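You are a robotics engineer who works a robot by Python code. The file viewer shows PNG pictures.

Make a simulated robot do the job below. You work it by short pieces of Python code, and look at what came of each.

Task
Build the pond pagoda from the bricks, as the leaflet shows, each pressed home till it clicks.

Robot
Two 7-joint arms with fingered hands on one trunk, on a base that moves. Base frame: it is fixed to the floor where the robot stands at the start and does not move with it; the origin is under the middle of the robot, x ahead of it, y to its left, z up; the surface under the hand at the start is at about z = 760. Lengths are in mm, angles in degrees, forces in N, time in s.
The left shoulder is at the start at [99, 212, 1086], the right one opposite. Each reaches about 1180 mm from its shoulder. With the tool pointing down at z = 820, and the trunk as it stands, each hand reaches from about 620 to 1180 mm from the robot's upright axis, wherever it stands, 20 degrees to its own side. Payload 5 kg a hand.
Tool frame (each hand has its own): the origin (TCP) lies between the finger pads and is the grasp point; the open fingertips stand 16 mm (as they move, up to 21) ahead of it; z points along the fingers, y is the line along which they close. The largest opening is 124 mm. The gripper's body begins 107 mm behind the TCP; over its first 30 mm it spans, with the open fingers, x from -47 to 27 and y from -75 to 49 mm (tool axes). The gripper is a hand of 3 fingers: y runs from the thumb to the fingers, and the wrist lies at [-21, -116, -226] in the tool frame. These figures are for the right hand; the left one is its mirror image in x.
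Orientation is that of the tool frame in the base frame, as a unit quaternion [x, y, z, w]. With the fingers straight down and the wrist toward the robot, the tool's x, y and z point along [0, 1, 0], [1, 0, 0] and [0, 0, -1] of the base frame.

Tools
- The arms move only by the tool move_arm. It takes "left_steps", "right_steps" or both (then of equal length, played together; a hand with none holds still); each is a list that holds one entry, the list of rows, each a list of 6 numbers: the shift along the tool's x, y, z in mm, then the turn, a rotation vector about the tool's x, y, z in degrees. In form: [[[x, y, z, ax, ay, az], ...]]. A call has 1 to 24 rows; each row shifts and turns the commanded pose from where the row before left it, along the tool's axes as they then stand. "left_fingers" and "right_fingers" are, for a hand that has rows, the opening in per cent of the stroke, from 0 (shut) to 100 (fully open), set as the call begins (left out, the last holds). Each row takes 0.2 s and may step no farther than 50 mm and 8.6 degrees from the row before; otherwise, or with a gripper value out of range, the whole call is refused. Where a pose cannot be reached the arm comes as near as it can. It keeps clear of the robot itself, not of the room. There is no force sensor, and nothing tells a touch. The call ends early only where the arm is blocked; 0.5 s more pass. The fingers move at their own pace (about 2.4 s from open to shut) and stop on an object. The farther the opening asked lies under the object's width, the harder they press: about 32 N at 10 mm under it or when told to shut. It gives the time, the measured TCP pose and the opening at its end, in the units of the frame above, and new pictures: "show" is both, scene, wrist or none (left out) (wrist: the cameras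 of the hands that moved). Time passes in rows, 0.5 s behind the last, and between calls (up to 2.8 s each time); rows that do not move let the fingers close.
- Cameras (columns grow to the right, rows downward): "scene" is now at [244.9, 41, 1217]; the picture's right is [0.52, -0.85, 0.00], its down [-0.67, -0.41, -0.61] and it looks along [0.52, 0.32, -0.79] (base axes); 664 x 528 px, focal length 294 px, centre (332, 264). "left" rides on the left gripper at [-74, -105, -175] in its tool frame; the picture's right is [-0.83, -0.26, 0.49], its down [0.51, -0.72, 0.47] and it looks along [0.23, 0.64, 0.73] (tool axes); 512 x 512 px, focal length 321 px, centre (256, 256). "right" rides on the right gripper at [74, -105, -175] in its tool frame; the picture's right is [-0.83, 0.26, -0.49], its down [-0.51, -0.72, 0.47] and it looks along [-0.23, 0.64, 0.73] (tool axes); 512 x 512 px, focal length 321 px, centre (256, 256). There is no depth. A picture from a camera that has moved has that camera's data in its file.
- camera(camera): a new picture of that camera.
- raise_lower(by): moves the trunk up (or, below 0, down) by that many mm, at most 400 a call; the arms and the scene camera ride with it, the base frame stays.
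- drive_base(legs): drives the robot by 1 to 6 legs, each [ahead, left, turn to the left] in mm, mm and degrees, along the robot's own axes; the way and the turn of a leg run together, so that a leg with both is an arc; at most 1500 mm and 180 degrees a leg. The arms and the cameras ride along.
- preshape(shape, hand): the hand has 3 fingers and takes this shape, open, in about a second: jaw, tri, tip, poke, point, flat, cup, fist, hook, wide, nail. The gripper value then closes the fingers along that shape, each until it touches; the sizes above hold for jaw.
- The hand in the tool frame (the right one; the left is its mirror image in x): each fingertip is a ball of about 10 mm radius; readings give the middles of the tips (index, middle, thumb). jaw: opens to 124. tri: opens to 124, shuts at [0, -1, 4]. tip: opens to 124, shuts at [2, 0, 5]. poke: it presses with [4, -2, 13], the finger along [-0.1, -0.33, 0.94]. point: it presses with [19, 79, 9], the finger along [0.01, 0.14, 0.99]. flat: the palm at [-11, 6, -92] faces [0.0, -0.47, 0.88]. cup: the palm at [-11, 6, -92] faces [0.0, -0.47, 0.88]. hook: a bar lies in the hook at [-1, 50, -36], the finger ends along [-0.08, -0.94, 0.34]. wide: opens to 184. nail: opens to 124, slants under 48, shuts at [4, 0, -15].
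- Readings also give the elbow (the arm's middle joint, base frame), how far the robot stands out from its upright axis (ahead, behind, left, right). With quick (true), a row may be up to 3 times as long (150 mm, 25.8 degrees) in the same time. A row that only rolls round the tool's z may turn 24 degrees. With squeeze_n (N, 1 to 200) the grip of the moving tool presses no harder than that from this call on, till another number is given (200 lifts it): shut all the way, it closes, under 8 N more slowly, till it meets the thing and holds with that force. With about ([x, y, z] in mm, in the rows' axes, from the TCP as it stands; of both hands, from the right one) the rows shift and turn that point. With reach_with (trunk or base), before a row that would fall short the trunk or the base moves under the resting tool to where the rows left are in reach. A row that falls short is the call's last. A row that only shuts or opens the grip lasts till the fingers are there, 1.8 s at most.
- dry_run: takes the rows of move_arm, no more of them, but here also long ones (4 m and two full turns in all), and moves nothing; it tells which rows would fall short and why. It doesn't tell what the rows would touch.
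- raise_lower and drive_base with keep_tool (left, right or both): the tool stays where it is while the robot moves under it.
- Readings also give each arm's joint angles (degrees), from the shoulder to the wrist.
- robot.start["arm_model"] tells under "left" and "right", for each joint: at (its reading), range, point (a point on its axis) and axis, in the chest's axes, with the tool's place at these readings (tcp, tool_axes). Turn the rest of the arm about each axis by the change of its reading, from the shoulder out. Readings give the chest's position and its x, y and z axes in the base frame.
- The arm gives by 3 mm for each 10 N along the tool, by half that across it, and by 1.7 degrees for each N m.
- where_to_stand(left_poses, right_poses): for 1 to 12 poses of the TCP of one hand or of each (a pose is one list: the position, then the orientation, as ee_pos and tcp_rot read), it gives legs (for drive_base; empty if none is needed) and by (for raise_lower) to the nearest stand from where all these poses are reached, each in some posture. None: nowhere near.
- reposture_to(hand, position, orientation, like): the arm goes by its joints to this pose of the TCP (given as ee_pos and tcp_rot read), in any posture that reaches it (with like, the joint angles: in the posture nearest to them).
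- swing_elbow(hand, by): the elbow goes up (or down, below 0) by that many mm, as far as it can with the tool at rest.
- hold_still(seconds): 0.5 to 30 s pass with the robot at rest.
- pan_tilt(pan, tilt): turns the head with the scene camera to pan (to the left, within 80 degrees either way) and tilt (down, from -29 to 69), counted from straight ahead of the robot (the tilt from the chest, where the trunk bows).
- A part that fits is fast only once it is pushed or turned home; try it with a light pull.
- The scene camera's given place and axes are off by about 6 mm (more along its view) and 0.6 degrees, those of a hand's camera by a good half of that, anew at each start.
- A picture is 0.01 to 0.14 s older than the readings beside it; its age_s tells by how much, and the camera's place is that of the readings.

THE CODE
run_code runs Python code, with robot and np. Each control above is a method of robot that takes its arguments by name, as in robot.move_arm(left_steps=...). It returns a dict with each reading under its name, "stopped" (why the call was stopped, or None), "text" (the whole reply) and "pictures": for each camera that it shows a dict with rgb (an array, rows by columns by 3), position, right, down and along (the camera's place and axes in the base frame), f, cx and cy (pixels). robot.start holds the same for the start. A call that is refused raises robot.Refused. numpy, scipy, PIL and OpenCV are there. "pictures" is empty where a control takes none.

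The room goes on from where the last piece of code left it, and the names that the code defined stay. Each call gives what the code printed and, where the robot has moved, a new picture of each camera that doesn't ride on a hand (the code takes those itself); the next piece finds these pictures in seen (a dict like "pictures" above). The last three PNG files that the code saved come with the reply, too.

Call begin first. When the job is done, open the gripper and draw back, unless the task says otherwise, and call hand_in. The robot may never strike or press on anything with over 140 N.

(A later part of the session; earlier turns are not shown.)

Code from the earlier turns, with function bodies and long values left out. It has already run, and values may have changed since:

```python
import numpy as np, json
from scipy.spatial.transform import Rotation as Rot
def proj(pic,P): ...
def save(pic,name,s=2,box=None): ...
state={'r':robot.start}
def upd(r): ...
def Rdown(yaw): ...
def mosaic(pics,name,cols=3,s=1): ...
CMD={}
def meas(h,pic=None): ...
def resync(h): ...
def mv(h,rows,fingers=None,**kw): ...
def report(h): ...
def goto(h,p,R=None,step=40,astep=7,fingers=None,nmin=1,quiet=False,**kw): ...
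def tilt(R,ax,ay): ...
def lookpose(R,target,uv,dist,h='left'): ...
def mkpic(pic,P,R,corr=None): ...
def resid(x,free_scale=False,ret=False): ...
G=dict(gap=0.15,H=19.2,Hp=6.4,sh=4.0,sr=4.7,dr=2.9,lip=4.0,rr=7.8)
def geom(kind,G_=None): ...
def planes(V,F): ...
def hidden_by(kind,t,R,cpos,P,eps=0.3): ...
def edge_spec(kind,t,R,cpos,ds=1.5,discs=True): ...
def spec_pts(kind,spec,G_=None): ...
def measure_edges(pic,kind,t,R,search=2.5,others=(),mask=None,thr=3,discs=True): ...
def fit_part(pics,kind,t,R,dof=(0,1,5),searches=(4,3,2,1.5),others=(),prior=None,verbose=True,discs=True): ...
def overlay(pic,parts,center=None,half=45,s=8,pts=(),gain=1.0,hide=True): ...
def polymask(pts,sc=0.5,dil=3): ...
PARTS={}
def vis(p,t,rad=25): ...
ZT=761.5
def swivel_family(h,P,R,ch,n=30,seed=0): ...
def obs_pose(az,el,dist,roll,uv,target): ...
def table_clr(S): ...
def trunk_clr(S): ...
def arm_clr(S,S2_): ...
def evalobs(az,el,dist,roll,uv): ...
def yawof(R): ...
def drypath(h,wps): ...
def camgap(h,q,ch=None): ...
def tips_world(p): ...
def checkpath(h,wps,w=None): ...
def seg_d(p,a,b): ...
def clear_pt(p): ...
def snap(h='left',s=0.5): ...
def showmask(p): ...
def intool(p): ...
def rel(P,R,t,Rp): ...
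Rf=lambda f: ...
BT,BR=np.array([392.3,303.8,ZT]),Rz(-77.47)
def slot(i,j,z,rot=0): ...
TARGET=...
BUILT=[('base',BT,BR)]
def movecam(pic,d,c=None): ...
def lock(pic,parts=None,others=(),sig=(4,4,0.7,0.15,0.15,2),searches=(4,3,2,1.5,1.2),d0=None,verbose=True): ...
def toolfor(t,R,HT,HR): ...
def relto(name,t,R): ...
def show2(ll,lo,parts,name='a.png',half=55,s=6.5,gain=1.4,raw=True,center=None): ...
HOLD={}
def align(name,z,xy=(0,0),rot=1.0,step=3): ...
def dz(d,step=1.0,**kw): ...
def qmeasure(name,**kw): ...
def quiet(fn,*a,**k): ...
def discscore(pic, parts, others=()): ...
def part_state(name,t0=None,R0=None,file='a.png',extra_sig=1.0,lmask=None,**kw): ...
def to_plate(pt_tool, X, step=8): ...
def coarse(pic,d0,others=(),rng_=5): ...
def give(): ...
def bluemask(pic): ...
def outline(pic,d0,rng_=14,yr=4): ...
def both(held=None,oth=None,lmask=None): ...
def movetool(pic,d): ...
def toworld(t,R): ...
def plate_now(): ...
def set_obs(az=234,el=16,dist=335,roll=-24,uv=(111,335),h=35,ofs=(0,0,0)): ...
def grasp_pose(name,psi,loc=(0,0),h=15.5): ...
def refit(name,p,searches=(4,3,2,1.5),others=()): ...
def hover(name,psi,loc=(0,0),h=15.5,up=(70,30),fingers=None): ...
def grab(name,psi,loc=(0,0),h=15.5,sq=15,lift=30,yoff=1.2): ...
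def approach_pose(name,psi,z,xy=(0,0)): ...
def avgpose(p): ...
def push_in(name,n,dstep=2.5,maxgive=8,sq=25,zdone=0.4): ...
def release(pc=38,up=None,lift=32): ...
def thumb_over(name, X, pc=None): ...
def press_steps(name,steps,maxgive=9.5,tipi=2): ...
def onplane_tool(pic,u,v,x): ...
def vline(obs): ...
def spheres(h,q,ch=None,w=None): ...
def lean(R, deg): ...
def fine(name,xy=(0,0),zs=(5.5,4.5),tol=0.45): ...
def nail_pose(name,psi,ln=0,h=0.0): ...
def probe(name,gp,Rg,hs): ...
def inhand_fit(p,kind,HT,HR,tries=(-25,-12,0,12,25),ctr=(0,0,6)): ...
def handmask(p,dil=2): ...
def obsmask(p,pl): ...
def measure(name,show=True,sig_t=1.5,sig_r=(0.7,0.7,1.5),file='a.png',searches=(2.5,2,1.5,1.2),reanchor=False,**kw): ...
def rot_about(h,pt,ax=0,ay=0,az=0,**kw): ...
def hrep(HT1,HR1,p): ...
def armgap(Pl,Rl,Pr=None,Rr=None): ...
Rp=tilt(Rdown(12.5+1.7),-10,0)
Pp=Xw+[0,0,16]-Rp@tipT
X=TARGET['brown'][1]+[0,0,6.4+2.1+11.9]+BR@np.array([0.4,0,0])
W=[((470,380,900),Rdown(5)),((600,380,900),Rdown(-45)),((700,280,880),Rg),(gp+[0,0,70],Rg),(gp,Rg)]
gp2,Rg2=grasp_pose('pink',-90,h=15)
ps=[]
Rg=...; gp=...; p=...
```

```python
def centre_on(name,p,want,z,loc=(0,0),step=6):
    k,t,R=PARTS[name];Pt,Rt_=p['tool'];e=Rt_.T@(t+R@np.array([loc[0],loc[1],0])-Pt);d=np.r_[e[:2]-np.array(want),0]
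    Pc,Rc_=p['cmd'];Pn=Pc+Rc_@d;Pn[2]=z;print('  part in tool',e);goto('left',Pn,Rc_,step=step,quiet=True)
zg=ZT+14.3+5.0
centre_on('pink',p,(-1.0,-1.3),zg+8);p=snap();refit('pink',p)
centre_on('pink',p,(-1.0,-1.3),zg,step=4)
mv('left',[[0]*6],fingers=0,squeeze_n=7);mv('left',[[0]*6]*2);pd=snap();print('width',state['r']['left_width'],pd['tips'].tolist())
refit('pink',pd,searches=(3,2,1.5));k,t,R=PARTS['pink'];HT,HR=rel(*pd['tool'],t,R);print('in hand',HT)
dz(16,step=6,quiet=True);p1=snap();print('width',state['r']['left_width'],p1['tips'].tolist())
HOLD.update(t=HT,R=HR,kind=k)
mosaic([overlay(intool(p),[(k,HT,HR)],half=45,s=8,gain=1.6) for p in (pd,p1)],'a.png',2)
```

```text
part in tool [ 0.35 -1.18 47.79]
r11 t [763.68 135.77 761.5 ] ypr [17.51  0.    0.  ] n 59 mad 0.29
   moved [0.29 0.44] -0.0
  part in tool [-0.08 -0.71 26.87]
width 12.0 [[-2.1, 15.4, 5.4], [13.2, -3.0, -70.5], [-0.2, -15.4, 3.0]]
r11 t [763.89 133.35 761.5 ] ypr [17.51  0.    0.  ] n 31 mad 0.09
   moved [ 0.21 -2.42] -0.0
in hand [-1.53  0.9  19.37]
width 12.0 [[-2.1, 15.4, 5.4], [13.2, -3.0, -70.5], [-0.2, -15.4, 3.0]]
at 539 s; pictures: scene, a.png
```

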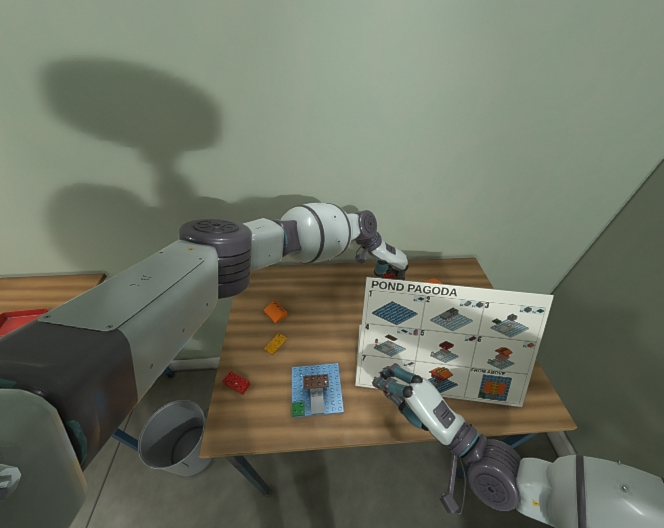

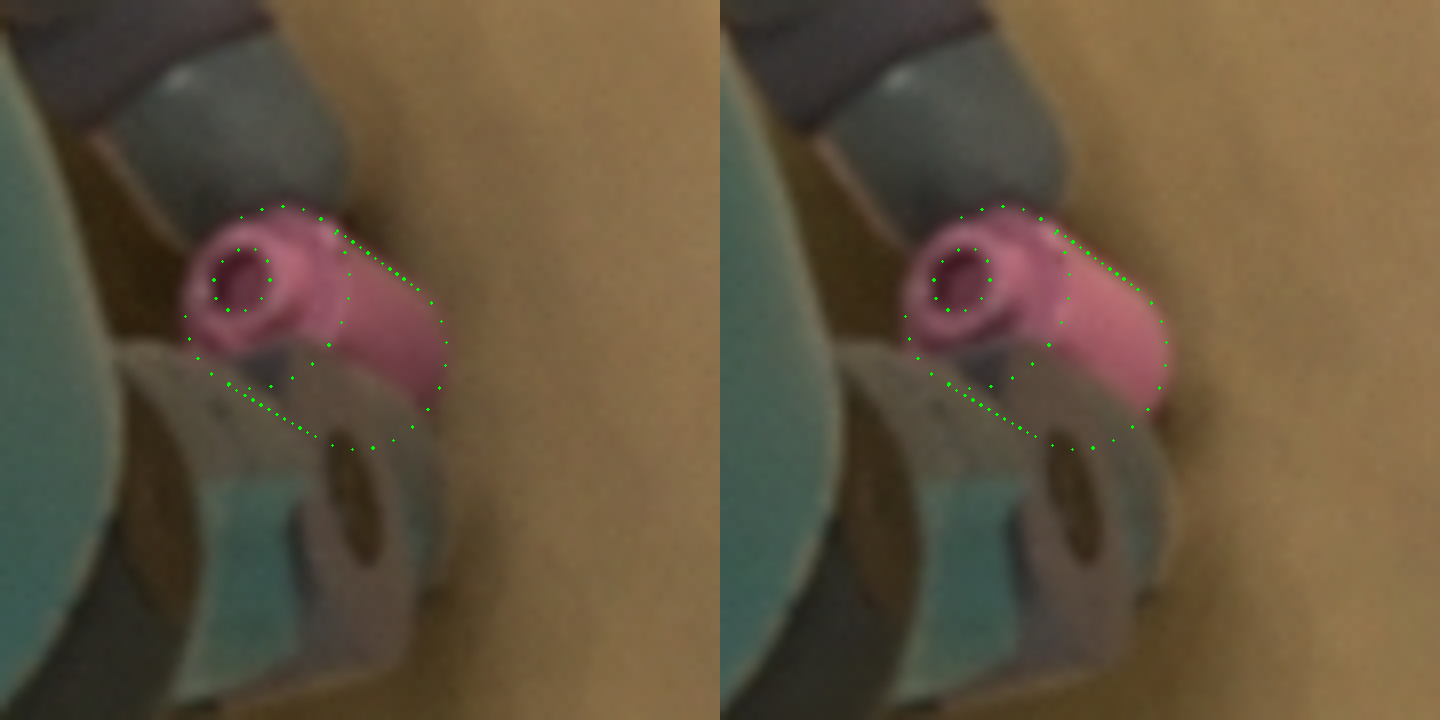

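```python
P,Rt=approach_pose('pink',-68,18);HOLD['Ra']=None;print(P,yawof(Rt)-90)
W=[(CMD['left'][0]+[-5,10,50],CMD['left'][1]),((700,280,860),CMD['left'][1]),((560,390,870),Rdown(-70)),((400,410,860),Rt),(P+[0,5,30],Rt),(P,Rt),(P-[0,0,18],Rt)]
checkpath('left',W)
kw=dict(az=232,el=17,dist=350,roll=-24,uv=(105,325),h=20,ofs=(-25,25,0))
Pr,Rr=obs_pose(kw['az'],kw['el'],kw['dist'],kw['roll'],kw['uv'],plate_now()+np.array(kw['ofs'])+[0,0,kw['h']]);checkpath('right',[(Pr,Rr)])
```

```text
[328.11 347.72 811.67] -68.3883330341926
[761. 145. 847.] ok True q [ 81.  16. -96.  55. 113. -45. -55.] clr [67. 52. 40.] elbow [ 429.  515. 1219.] camgap (34, 103)
[700. 280. 860.] ok True q [ 82.  34. -97.  75. 111. -43. -54.] clr [73. 58. 85.] elbow [ 379.  659. 1242.] camgap (31, 104)
[560. 390. 870.] ok True q [  85.   56. -106.  103.   96.  -31.  -33.] clr [106. 101.  98.] elbow [ 268.  798. 1288.] camgap (0, 999)
[400. 410. 860.] ok True q [  81.   69. -111.  124.   69.  -27.  -11.] clr [123. 237.  97.] elbow [ 173.  855. 1298.] camgap (0, 999)
[328. 353. 842.] ok True q [  71.   67. -107.  131.   43.  -31.   11.] clr [125. 383.  79.] elbow [ 174.  846. 1257.] camgap (0, 999)
[328. 348. 812.] ok True q [  68.   64. -107.  128.   40.  -30.   13.] clr [110. 440.  49.] elbow [ 181.  837. 1239.] camgap (0, 999)
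[328. 348. 794.] ok True q [  66.   63. -107.  127.   38.  -29.   14.] clr [104. 440.  31.] elbow [ 183.  833. 1229.] camgap (0, 999)
[354. 170. 860.] ok True q [  30.   60.  -86.  120. -104.  -37.  142.] clr [ 74. 475.  70.] elbow [  85. -397. 1118.] camgap (0, 999)
at 539 s; pictures: none, as the robot has not moved
```

```python
set_obs(**kw)
goto('left',*W[0],step=12,quiet=True)
for w_ in W[1:4]: goto('left',*w_,step=22,astep=3,quiet=True)
goto('left',*W[4],step=15);goto('left',*W[5],step=8)
t1,R1=qmeasure('pink',sig_t=2,sig_r=(4,4,0.1),searches=(3.5,2.5,2,1.5,1.2),reanchor=True,half=45,s=8)
```

```text
[354. 170. 860.] ok True q [  30.   60.  -86.  120. -104.  -37.  142.] clr [ 74. 475.  70.] elbow [  85. -397. 1118.] camgap (0, 999)
right cmd [354.  170.3 860.4] meas-cmd [-0.6  0.4  0.4] aerr [-0.1 -0.   0.5] w 0.0 q [  30   60  -86  120 -104  -36  142] clr [ 91. 498.  72.]
left cmd [328.1 352.7 841.7] meas-cmd [-0.3  0.1  0.6] aerr [ 0.2  0.4 -0.3] w 11.9 q [  72   66 -108  131   44  -31   11] clr [125. 440.  78.]
left cmd [328.1 347.7 811.7] meas-cmd [-1.4  0.8  0.4] aerr [ 0.2 -0.  -0.3] w 12.1 q [  68   64 -108  128   40  -30   13] clr [111. 440.  48.]
  pred [-0.22 -0.28 18.61] [ 0.05  0.08 -0.23]  FIT [-0.49 -1.22 19.53] [-1.11 -0.45 -0.23] w 12.1 | plate [-2.93  1.15 -1.71]
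at 551 s; pictures: scene, a.png
```

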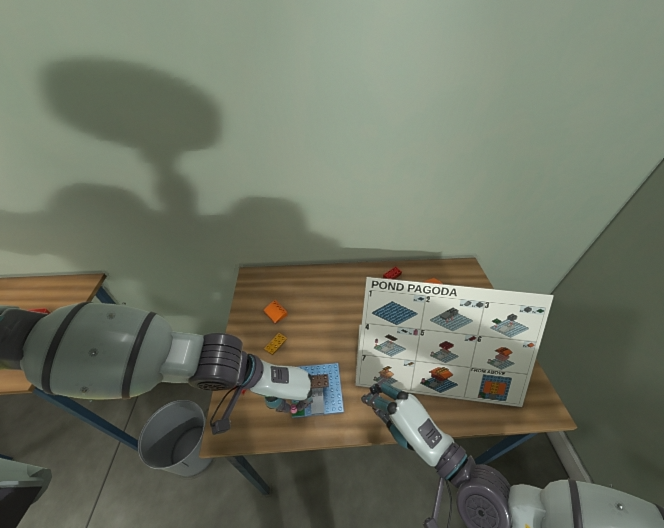

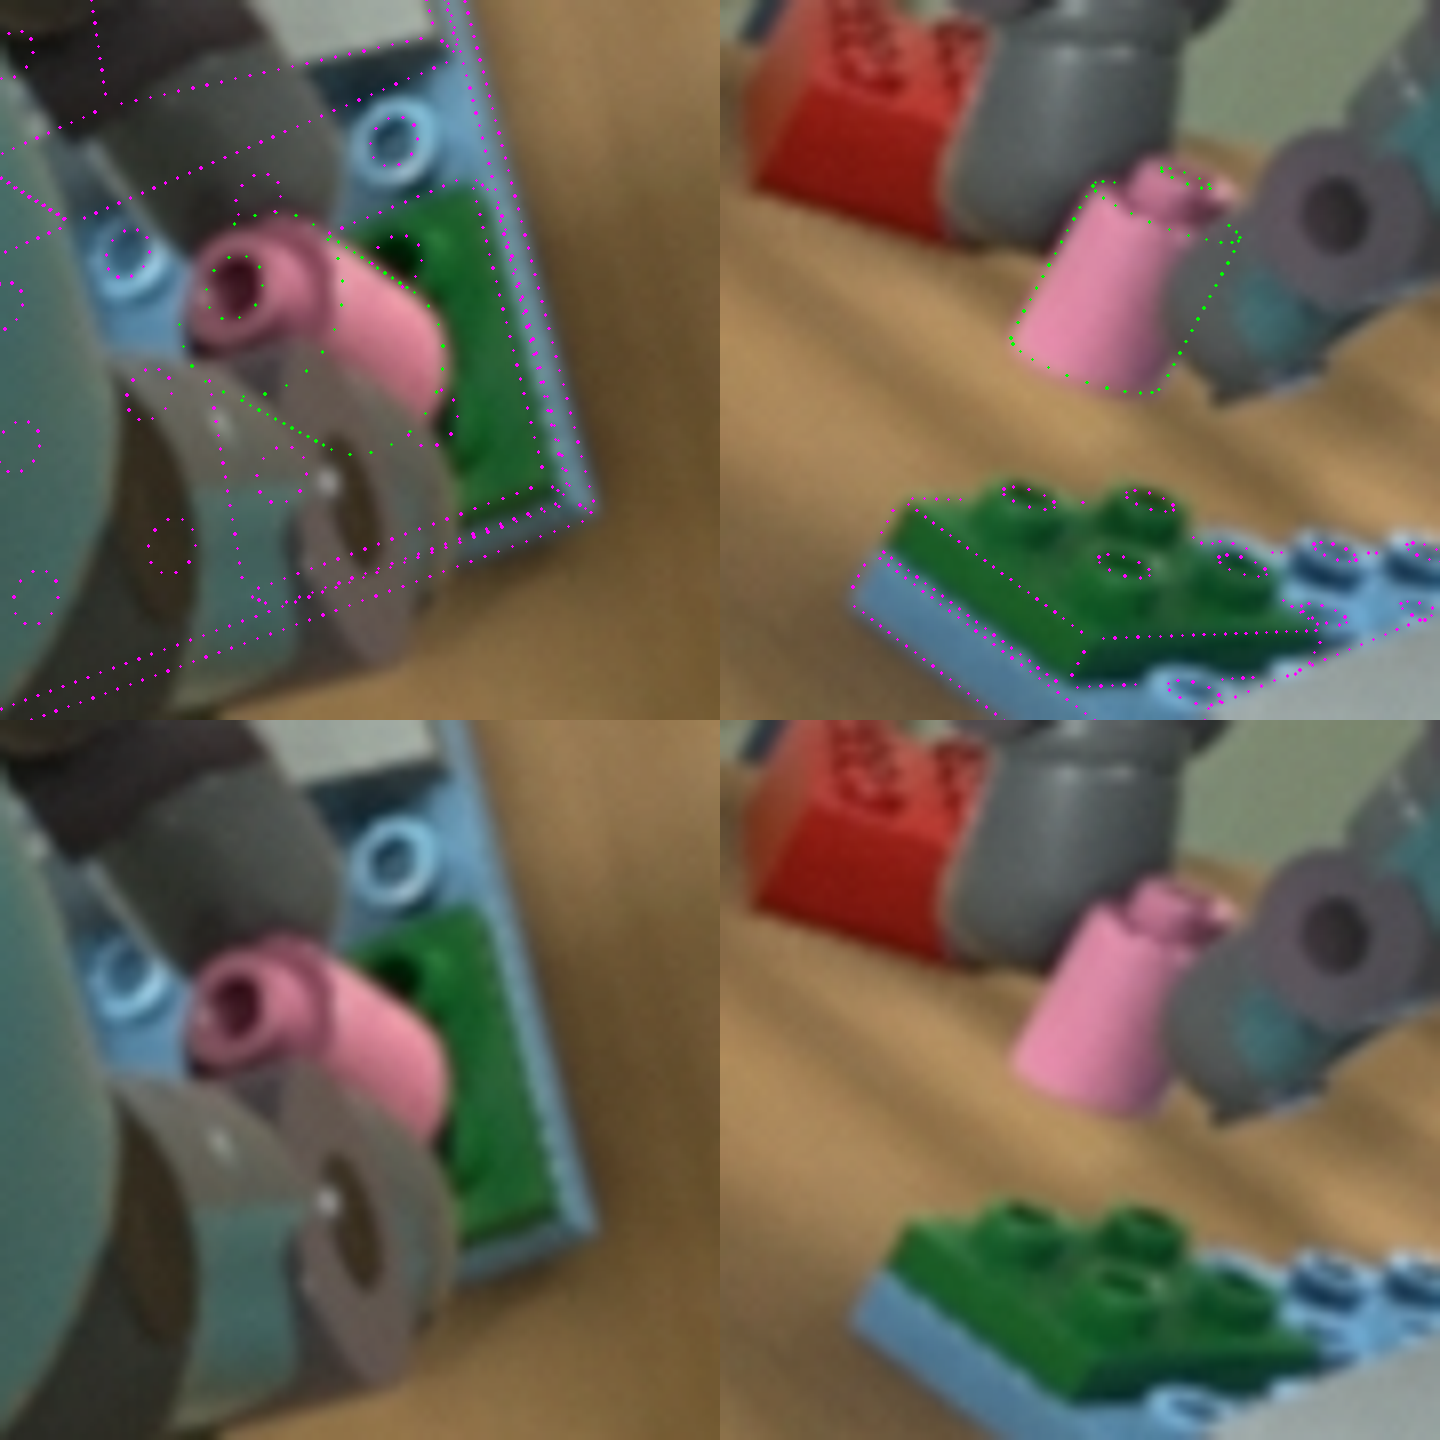

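```python
_geom0=geom
def geom(kind,G_=None):
    if kind!='r11': return _geom0(kind,G_)
    g=G_ or G;V,F,S=_geom0(kind,G_);V=V.copy();V[24:,:2]*=g['rt']/g['rr'];return V,F,S
ll,lo=HOLD['ll'],HOLD['lo'];t0,R0=HOLD['wt'],HOLD['wR']
for rt in (7.8,7,6.5,6.0,5.5,5.0):
    G['rt']=rt
    pr=lambda t,R_:np.r_[(t-t0)/3,np.degrees(Rot.from_matrix(R_@R0.T).as_rotvec())/np.array([5,5,0.1])]
    t1,R1=quiet(fit_part,[ll,lo],'r11',t0,R0,dof=range(6),searches=(3,2.5,2,1.5,1.2),prior=pr,others=BUILT)
    sc=0;n=0
    for q in (ll,lo):
        m=measure_edges(q,'r11',t1,R1,1.5);e=((proj(q,t1+spec_pts('r11',m[0])[0]@R1.T)-m[1])*m[2]).sum(1);sc+=(m[3]*np.exp(-(e/0.4)**2)).sum();n+=len(e)
    print(rt,round(sc,1),n,*relto('pink',t1,R1))
G['rt']=6.0
t1,R1=quiet(fit_part,[ll,lo],'r11',t0,R0,dof=range(6),searches=(3,2.5,2,1.5,1.2),prior=pr,others=BUILT)
show2(ll,lo,[('r11',t1,R1)],half=30,s=12,raw=False,center=t1+[0,0,10])
```

```text
7.8 41.5 70 [-0.5  -1.28 19.56] [-1.38 -0.45 -0.23]
7 39.5 73 [-0.6  -1.4  19.95] [ 0.73  0.58 -0.23]
6.5 36.1 71 [-0.62 -1.49 20.1 ] [ 1.1   2.21 -0.21]
6.0 30.9 73 [-0.56 -1.63 20.01] [ 1.23  0.12 -0.23]
5.5 29.7 69 [-0.69 -1.71 20.14] [ 2.6   0.69 -0.23]
5.0 23.8 61 [-0.68 -1.43 19.72] [ 0.29  0.45 -0.23]
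at 551 s; pictures: a.png
```

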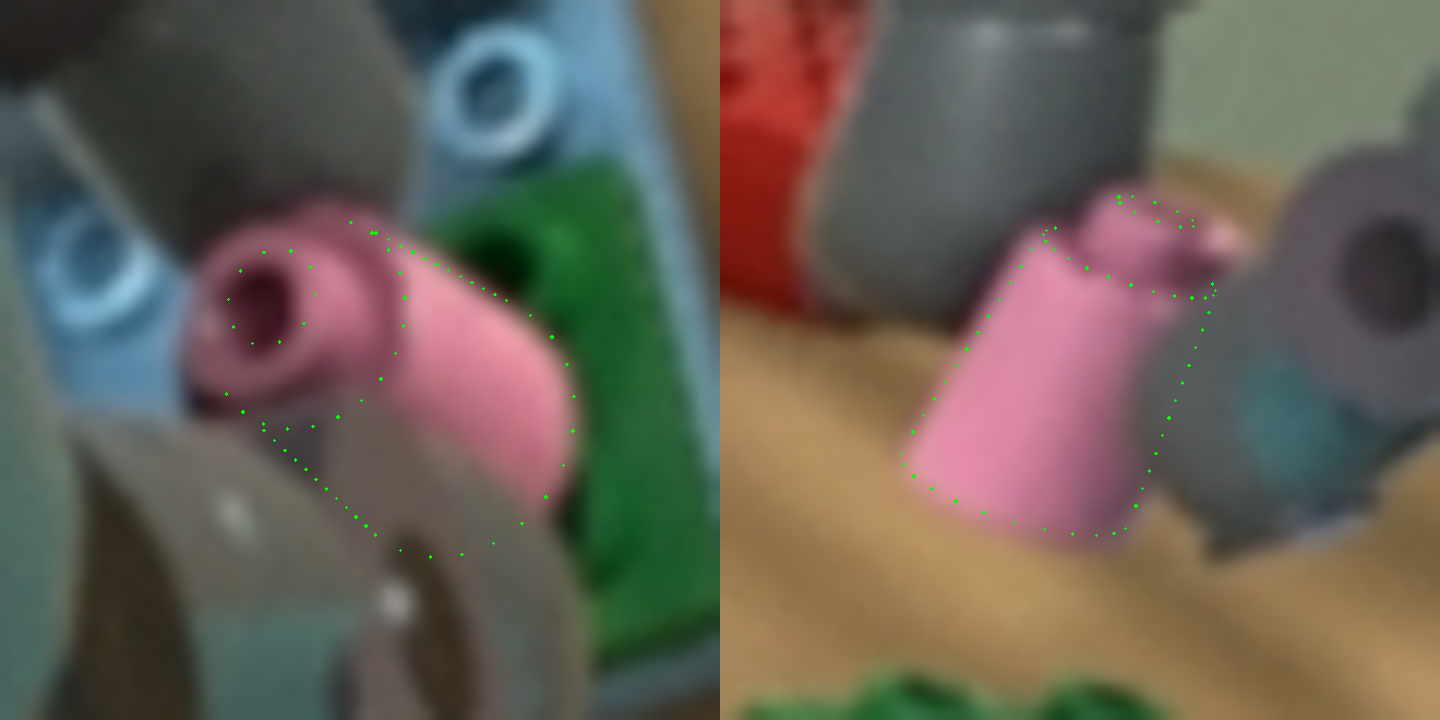

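```python
G['rt']=7.8
align('pink',7,rot=0.5,step=4);t1,R1=qmeasure('pink',sig_t=1.5,sig_r=(2,2,0.1),reanchor=True,show=False)
for it in range(3):
    align('pink',4.8,rot=0.4);t1,R1=qmeasure('pink',sig_t=1.5,sig_r=(2,2,0.1),reanchor=True,half=35,s=10)
    e,a=relto('pink',t1,R1)
    if np.abs(e[:2]).max()<0.4: break
```

```text
left cmd [329.2 347.4 799.2] meas-cmd [ 0.3 -1.8  0.1] aerr [ 0.  -0.1 -0.3] w 12.1 q [  67   64 -107  127   38  -29   14] clr [105. 441.  37.]
  pred [0.87 0.01 6.7 ] [-0.55 -0.31 -0.2 ]  FIT [ 0.77 -0.06  6.58] [-0.78 -0.04 -0.2 ] w 12.1 | plate [-2.97  1.2  -1.7 ]
left cmd [329.  348.2 797.4] meas-cmd [-0.8 -1.  -1.1] aerr [-0.1  0.2 -0.4] w 12.1 q [  66   64 -107  127   38  -29   14] clr [106. 441.  34.]
  pred [-0.15 -0.07  4.34] [-0.63 -0.04 -0.13]  FIT [-0.28 -0.12  4.56] [-0.44  0.3  -0.13] w 12.1 | plate [-2.88  1.22 -1.71]
at 554 s; pictures: scene, a.png
```

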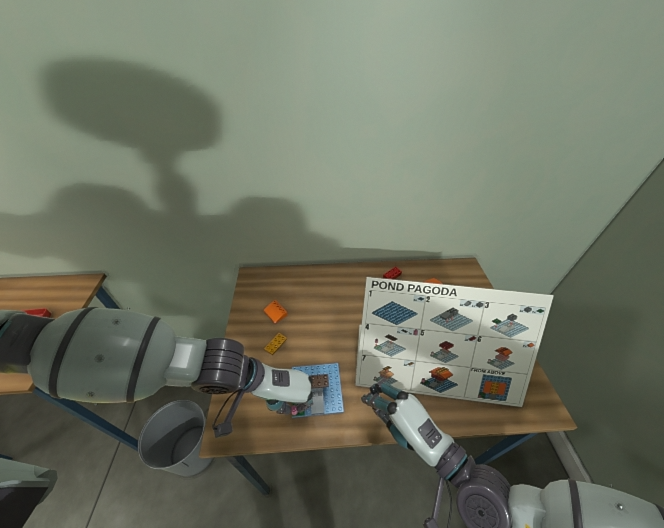

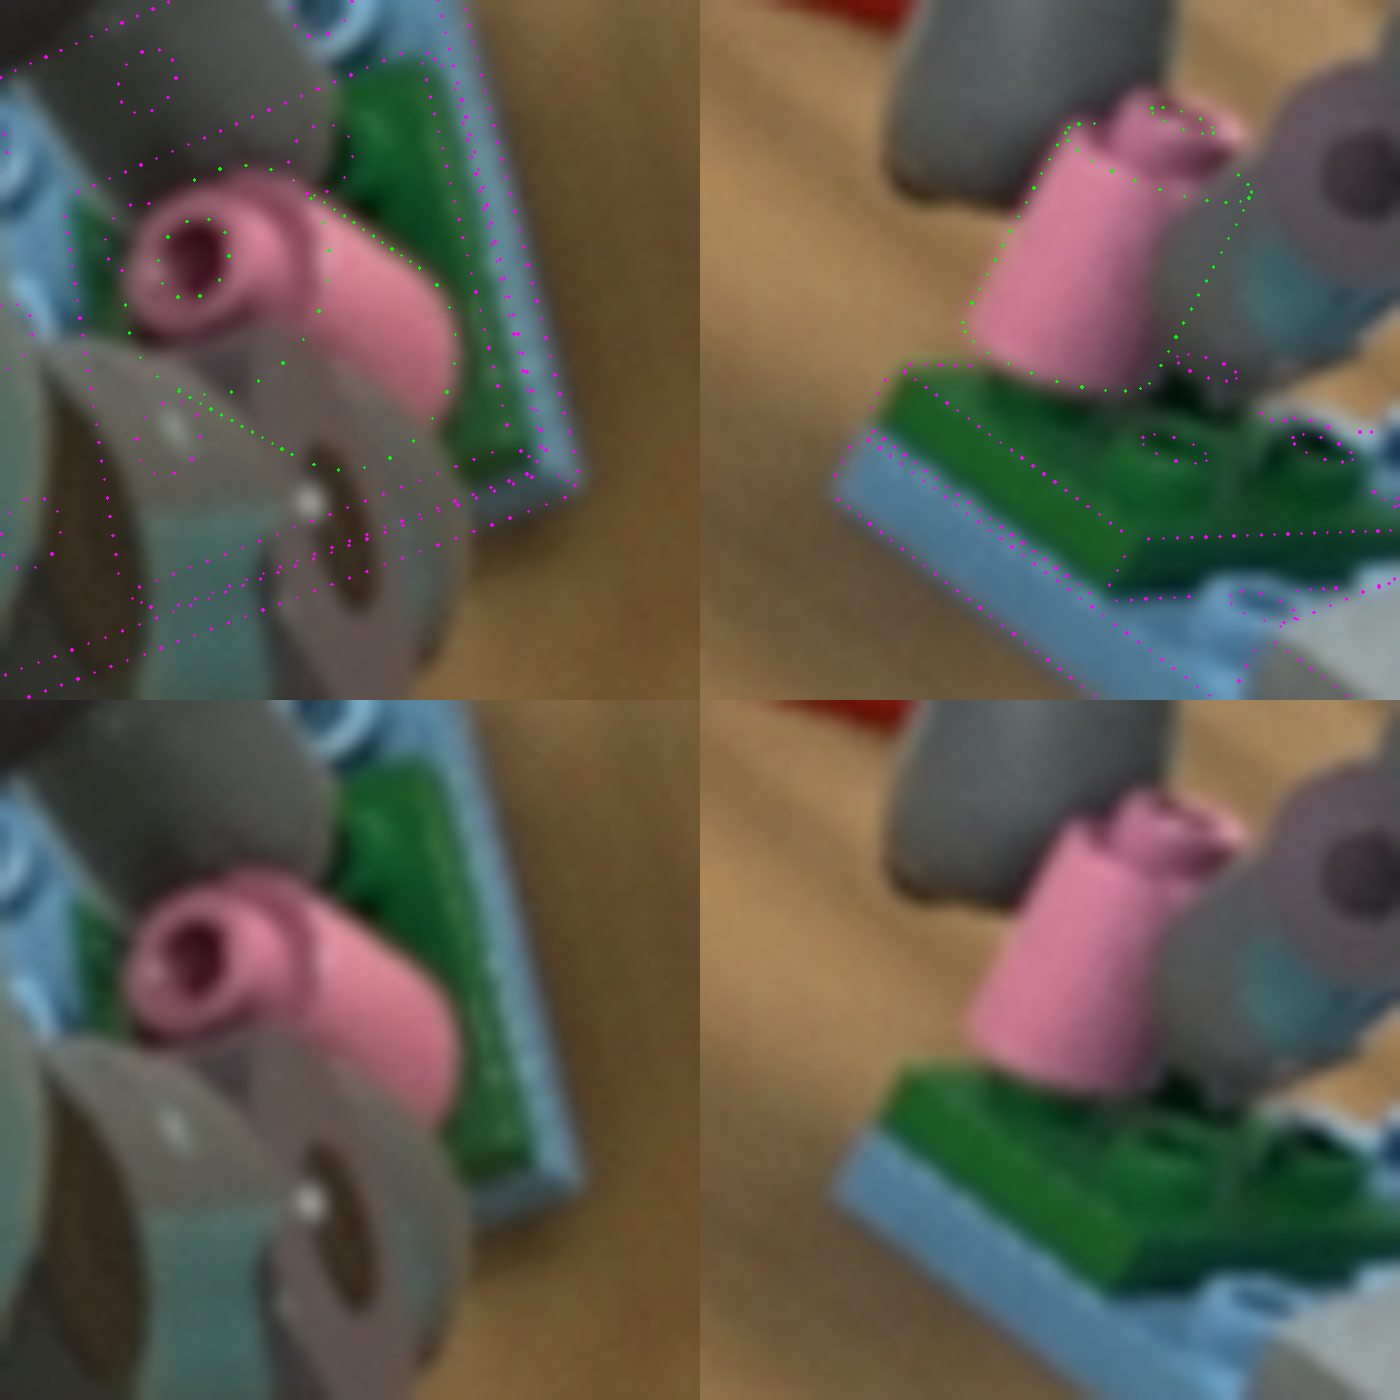

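```python
state['loaded']=True
for d in (2.2,2,2,1.5):
    dz(-d,step=1,quiet=True,squeeze_n=10,fingers=0);t1,R1=qmeasure('pink',sig_t=1.5,sig_r=(2,2,0.1),reanchor=True,half=35,s=10);print('  give',round(give(),1),HOLD['ll']['tips'][[0,2]].tolist())
    e,a=relto('pink',t1,R1)
    if np.abs(a[:2]).max()>5 or e[2]<0.2: break
state['loaded']=False
```

```text
pred [ 0.14 -0.21  3.81] [-0.55  0.23 -0.16]  FIT [-0.48  0.11  3.94] [-0.3   0.34 -0.16] w 10.8 | plate [-3.16  1.09 -1.53]
  give 1.3 [[-2.7, 15.7, 4.9], [1.2, -15.7, 2.9]]
  pred [-1.18 -0.13  4.18] [-0.25  0.57 -0.23]  FIT [-0.7   0.18  4.03] [-0.51 -0.21 -0.24] w 10.8 | plate [-3.26  0.9  -1.59]
  give 4.2 [[-2.7, 15.7, 4.9], [-0.6, -15.5, 3.3]]
  pred [-1.01  0.7   2.8 ] [-0.52 -0.23 -0.25]  FIT [-0.69  0.26  3.79] [-0.82 -1.02 -0.25] w 10.8 | plate [-3.35  0.9  -1.53]
  give 4.8 [[-2.7, 15.7, 4.9], [-0.6, -15.5, 3.3]]
  pred [-0.02  0.38  1.69] [-0.65 -1.14 -0.12]  FIT [0.01 0.61 2.44] [-1.15 -1.42 -0.11] w 10.8 | plate [-3.37  0.97 -1.54]
  give 3.9 [[-3.2, 14.2, 5.3], [0.2, -15.3, 3.2]]
at 558 s; pictures: scene, a.png
```

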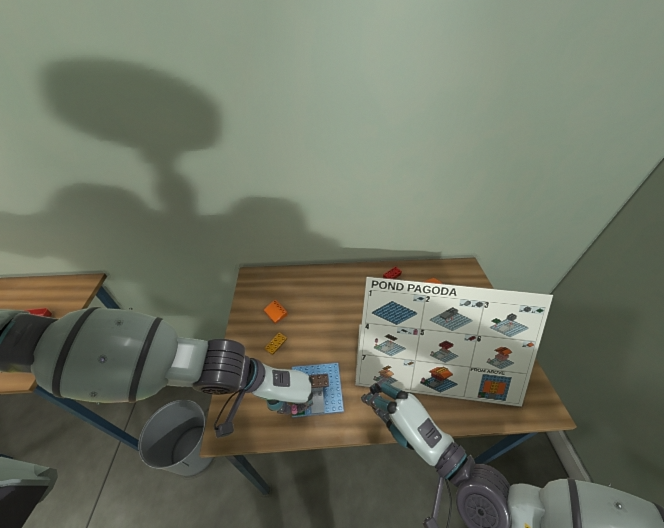

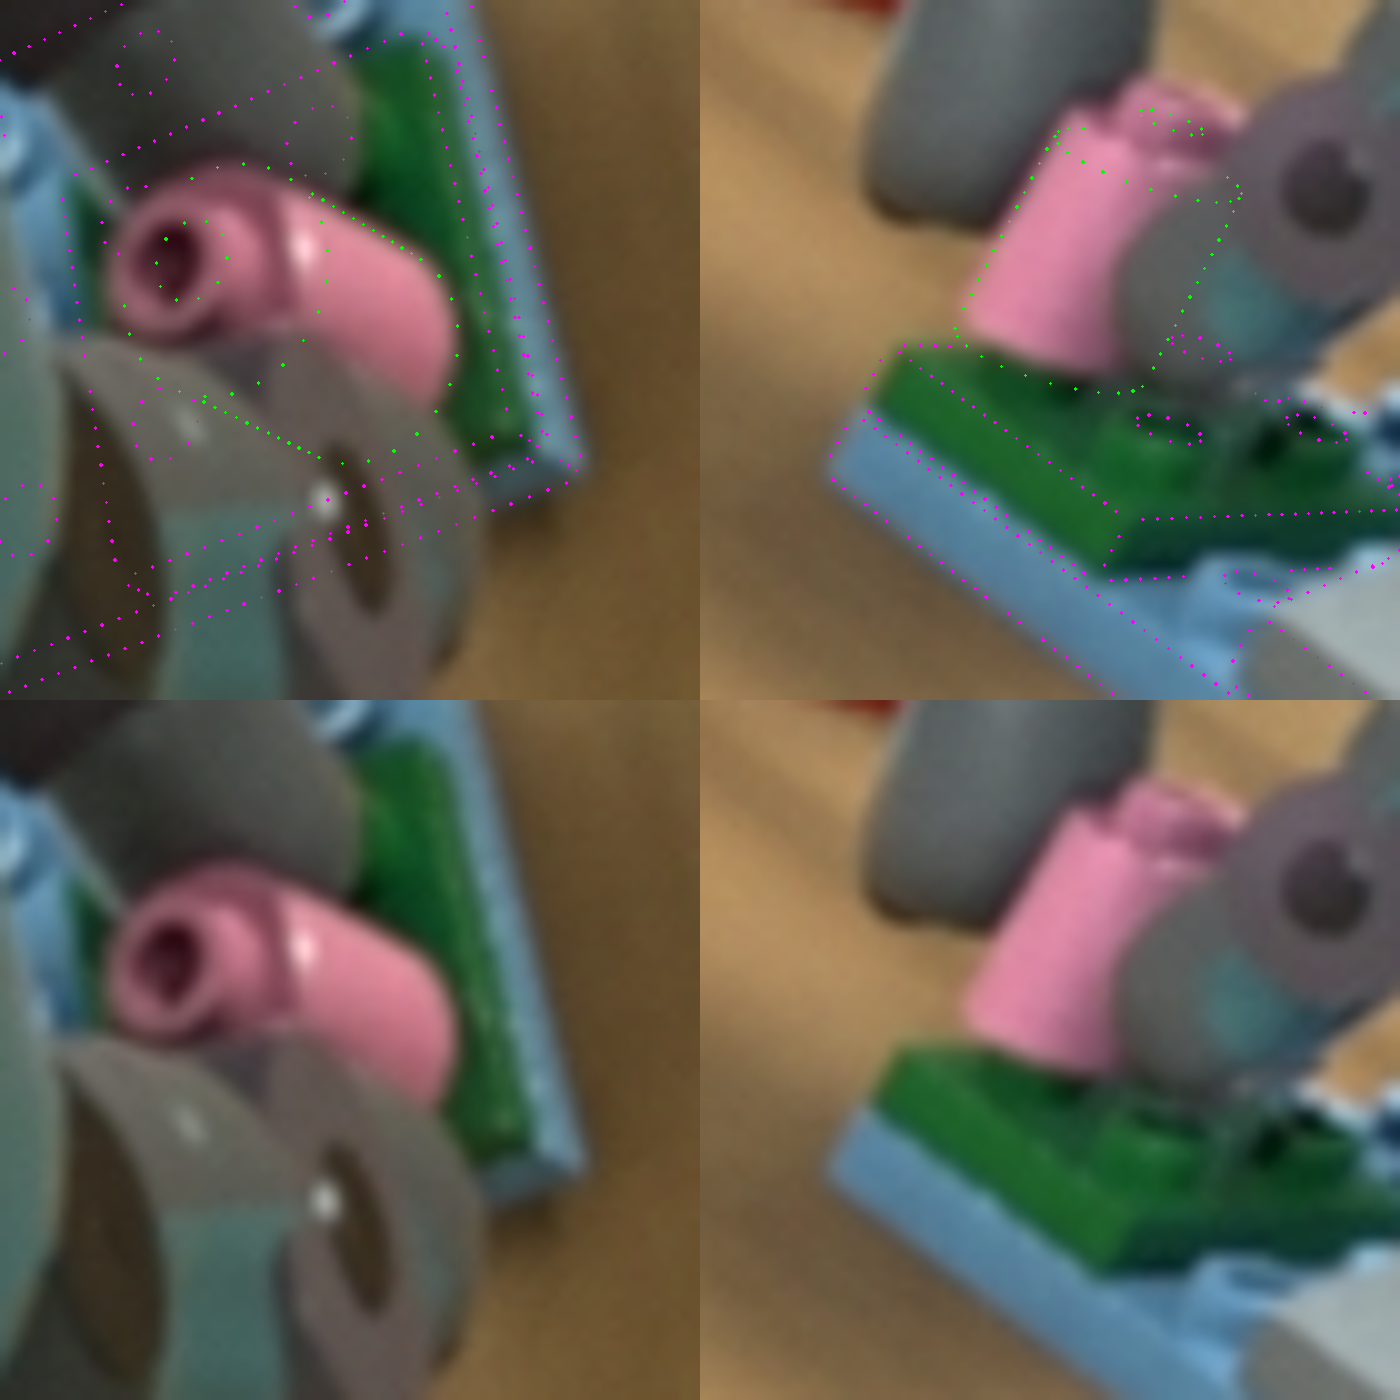

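```python
def free_fit(name,ll,lo,starts,sr=(2.5,2,1.5,1.2),sig_r=(6,6,0.1)):
    kind,tt,RR=TARGET[name];best=[]
    for t0,R0 in starts:
        pr=lambda t,R_:np.r_[(t-t0)/3,np.degrees(Rot.from_matrix(R_@R0.T).as_rotvec())/np.array(sig_r)]
        t1,R1=quiet(fit_part,[ll,lo],kind,t0,R0,dof=range(6),searches=sr,prior=pr,others=BUILT);sc=0
        for q in (ll,lo):
            m=measure_edges(q,kind,t1,R1,1.5,others=BUILT)
            if len(m[0]): e=((proj(q,t1+spec_pts(kind,m[0])[0]@R1.T)-m[1])*m[2]).sum(1);sc+=(m[3]*np.exp(-(e/0.4)**2)).sum()
        best.append((sc,t1,R1))
    best.sort(key=lambda b:-b[0])
    for b in best[:4]: print(round(b[0],1),*relto(name,b[1],b[2]))
    return best[0][1:]
k,tt,RR=TARGET['pink']
def starts(z): return [(tt+BR@np.array([dx,0,z]),Rot.from_rotvec(np.radians(BR@np.array([ax,ay,0]))).as_matrix()@RR) for dx in (-0.7,0.3) for ax in (-6,-2,2) for ay in (-4,0,4)]
t1,R1=free_fit('pink',HOLD['ll'],HOLD['lo'],starts(3.9))
a=[overlay(p,[('r11',t1,R1)],half=30,s=11,gain=1.4,center=tt+[0,0,12]) for p in (HOLD['ll'],HOLD['lo'])]
dz(3.6,step=1.5,quiet=True);ll,lo=quiet(both,None,[('r11',t1,R1)]);t1,R1=free_fit('pink',ll,lo,starts(4.2))
a+=[overlay(p,[('r11',t1,R1)],half=30,s=11,gain=1.4,center=tt+[0,0,12]) for p in (ll,lo)]
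mosaic(a,'a.png',2);print(state['r']['left_width'],ll['tips'].tolist())
```

```text
41.0 [-0.58  0.19  3.85] [-4.38 -0.12 -0.15]
40.8 [-0.57  0.16  3.85] [-4.62 -0.27 -0.17]
40.6 [-0.6   0.1   3.81] [-5.1  -0.25 -0.19]
40.5 [-0.35  0.16  3.85] [-4.91 -1.33  0.15]
44.1 [-0.4  -0.1   4.11] [-2.89  0.96 -0.12]
44.0 [-0.42 -0.16  4.1 ] [-3.12  1.16 -0.09]
43.5 [-0.43 -0.11  4.11] [-2.96  1.13 -0.12]
43.1 [-0.29 -0.1   4.13] [-2.96  0.27 -0.  ]
10.8 [[-3.1, 14.3, 4.7], [11.9, -2.5, -71.2], [0.2, -15.3, 3.2]]
at 560 s; pictures: scene, a.png
```

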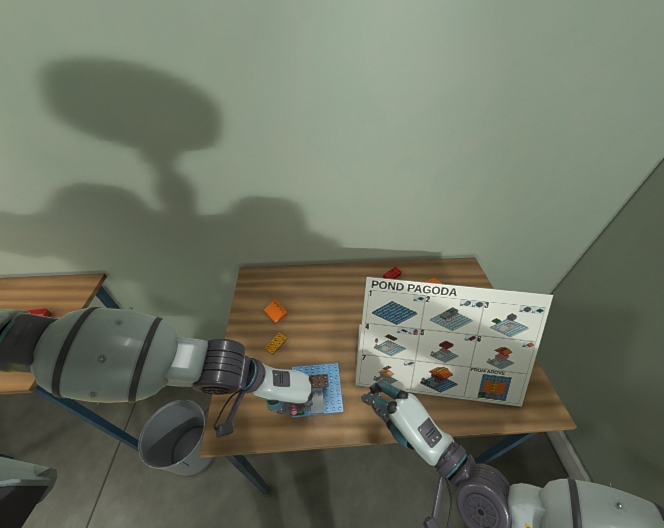

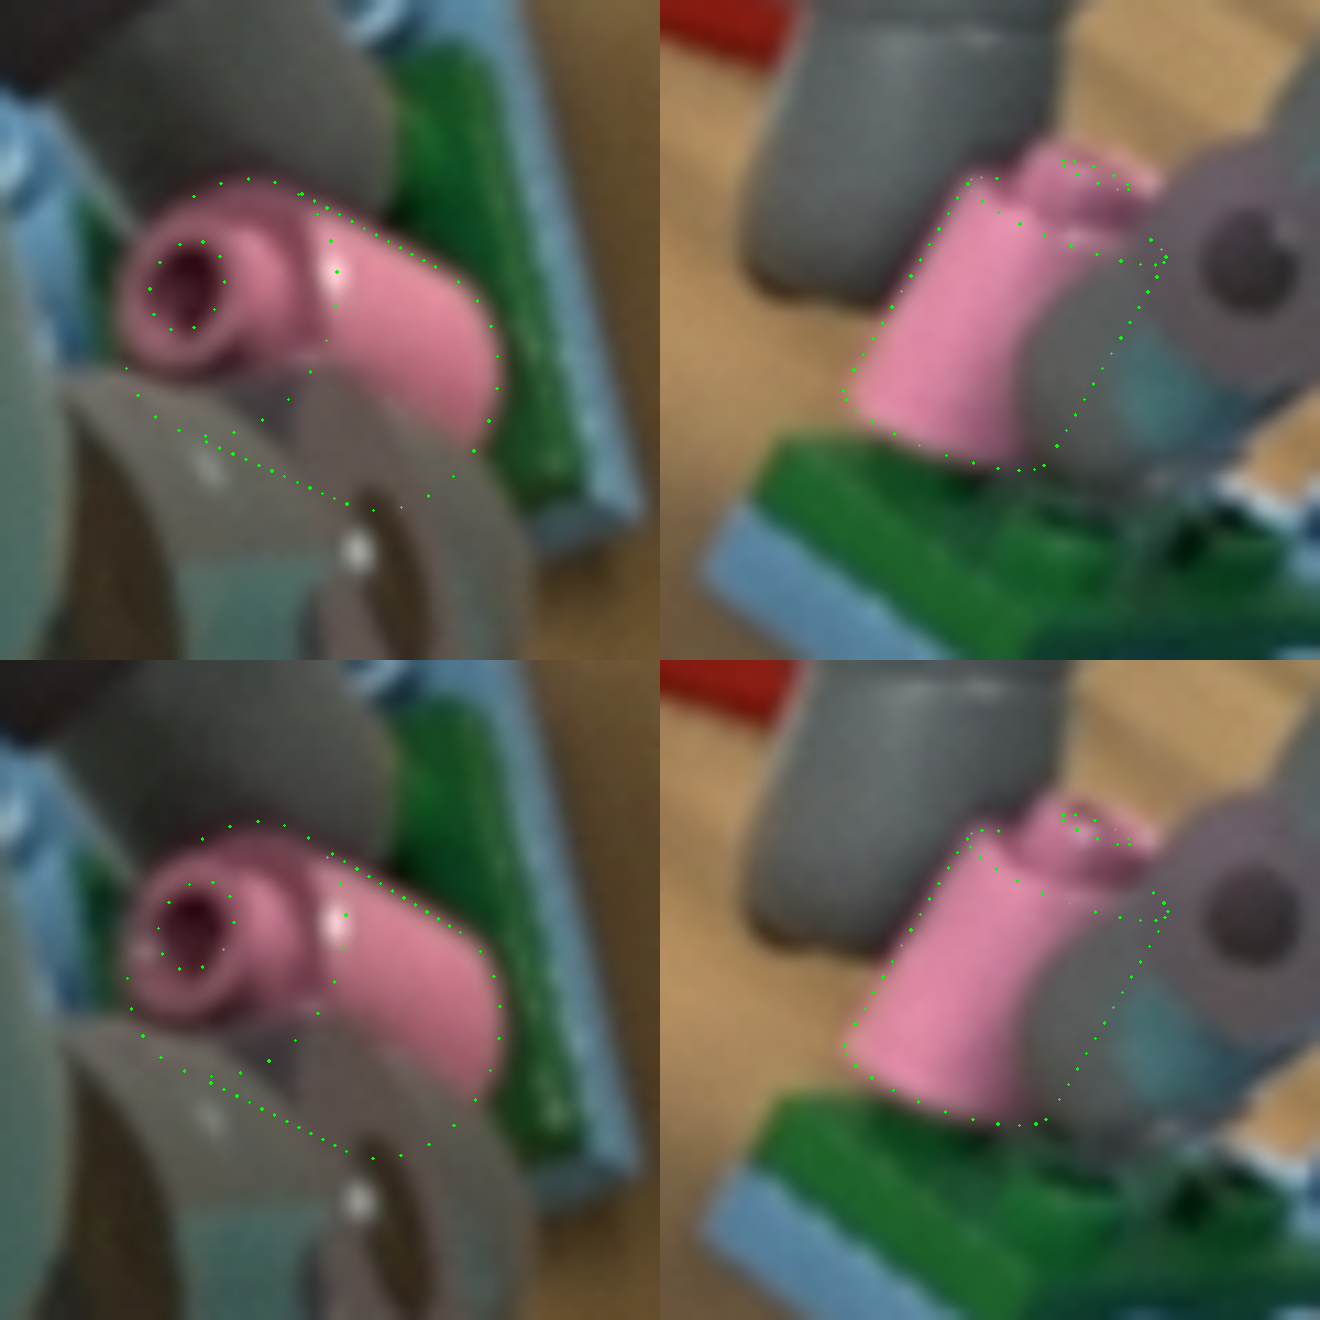

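```python
HOLD.update(ll=ll,lo=lo,wt=t1,wR=R1);HOLD['t'],HOLD['R']=rel(*ll['tool'],t1,R1);HOLD['Ra']=HOLD['R']
def pm(show=False,**kw): return qmeasure('pink',sig_t=2,sig_r=(3,3,0.1),reanchor=True,show=show,half=30,s=11,**kw)
dz(1.3,step=1,quiet=True);pm()
align('pink',5,xy=(0.1,0),rot=0.9);pm()
for it in range(3):
    e,a=relto('pink',HOLD['wt'],HOLD['wR'])
    if it and np.abs(e[:2]-[0.15,0]).max()<0.25: break
    align('pink',4.3,xy=(0.15,0),rot=0.5);pm(True)
```

```text
pred [-0.42  0.21  5.45] [-2.88  0.96 -0.13]  FIT [-0.62  0.07  5.44] [-4.28  0.86 -0.15] w 10.7 | plate [-2.23  0.46 -1.49]
left cmd [328.  347.4 794.3] meas-cmd [0.2 2.1 0.8] aerr [ 0.4  0.  -0.3] w 10.7 q [  62   64 -104  128   28  -30   19] clr [107. 459.  34.]
  pred [0.34 0.77 4.56] [-0.27  0.07  0.  ]  FIT [0.3  0.55 4.84] [-1.17 -0.75  0.  ] w 10.7 | plate [-2.39  0.37 -1.43]
left cmd [327.3 347.3 793.8] meas-cmd [0.8 0.2 0.6] aerr [ 0.1 -0.1 -0.3] w 10.7 q [  61   64 -104  128   26  -31   19] clr [108. 462.  33.]
  pred [ 0.07 -0.5   4.3 ] [-0.62 -0.58  0.1 ]  FIT [ 0.14 -0.35  3.91] [-0.99 -0.2   0.11] w 10.7 | plate [-2.35  0.37 -1.55]
left cmd [327.6 347.3 794.2] meas-cmd [ 0.5 -0.8 -0.7] aerr [ 0.3  0.  -0.2] w 10.7 q [  61   64 -104  129   25  -31   19] clr [107. 463.  33.]
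  pred [ 0.8  -0.01  3.63] [-0.5   0.08 -0.04]  FIT [ 0.65 -0.24  4.  ] [-0.34  0.   -0.04] w 10.7 | plate [-2.47  0.78 -1.55]
left cmd [327.6 347.8 794.5] meas-cmd [-0.5 -0.9  0.2] aerr [ 0.3  0.2 -0.1] w 10.7 q [  61   64 -104  129   26  -31   19] clr [108. 463.  33.]
  pred [-0.57 -0.42  4.39] [-0.23  0.01  0.02]  FIT [-0.24 -0.17  4.1 ] [-0.4  -0.22  0.02] w 10.7 | plate [-2.39  0.76 -1.56]
at 565 s; pictures: scene, a.png
```

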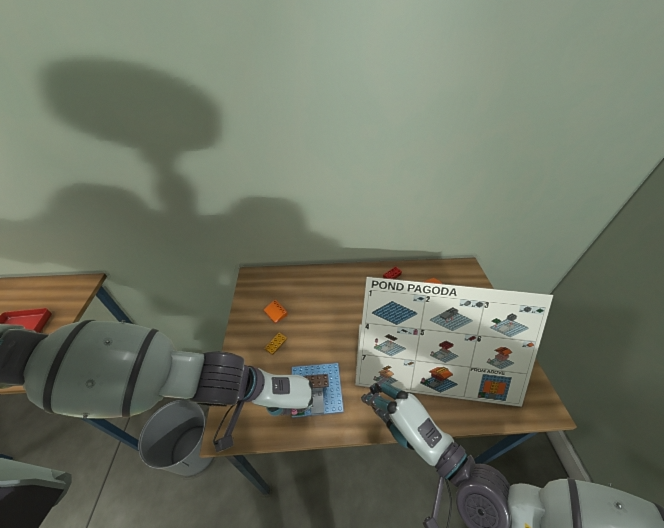

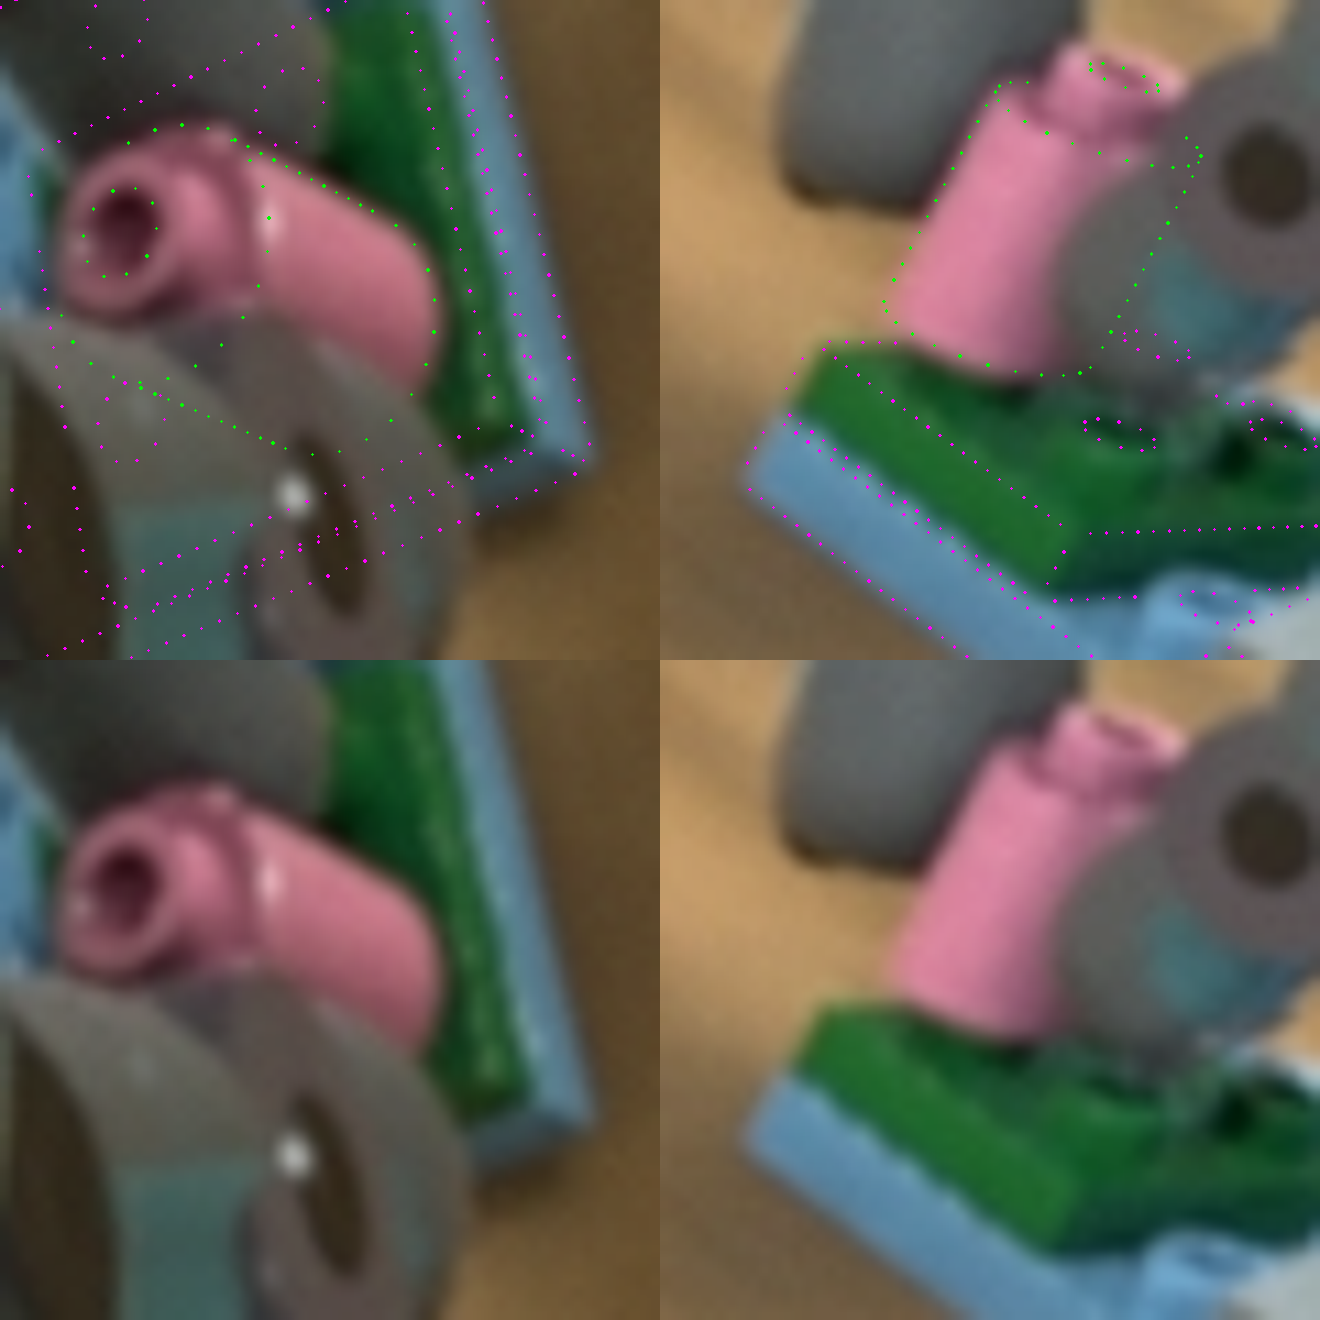

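```python
state['loaded']=True
for d,di in ((0.8,0.25),(0.8,0.1),(0.8,0)):
    goto('left',CMD['left'][0]+BR@np.array([di,0.05,-d]),step=1,quiet=True);t1,R1=pm(True);print('  give',round(give(),1),HOLD['ll']['tips'][[0,2]].tolist())
state['loaded']=False
```

```text
pred [-0.21 -0.21  4.22] [-0.45 -0.08  0.09]  FIT [-0.25 -0.22  4.16] [-0.49 -0.09  0.09] w 10.7 | plate [-2.52  0.64 -1.44]
  give 1.0 [[-2.7, 15.0, 4.8], [0.2, -15.3, 3.2]]
  pred [ 0.02 -0.21  3.98] [-0.5  -0.18  0.05]  FIT [-0.06 -0.36  3.95] [-0.48 -0.07  0.05] w 10.7 | plate [-2.63  0.55 -1.43]
  give 1.5 [[-2.8, 14.0, 5.0], [0.2, -15.3, 3.2]]
  pred [ 0.03 -0.4   3.87] [-0.48 -0.09  0.1 ]  FIT [ 0.02 -0.33  3.8 ] [-0.4  -0.05  0.1 ] w 10.7 | plate [-2.66  0.47 -1.47]
  give 2.2 [[-2.8, 14.0, 5.0], [0.2, -15.3, 3.2]]
at 568 s; pictures: scene, a.png
```

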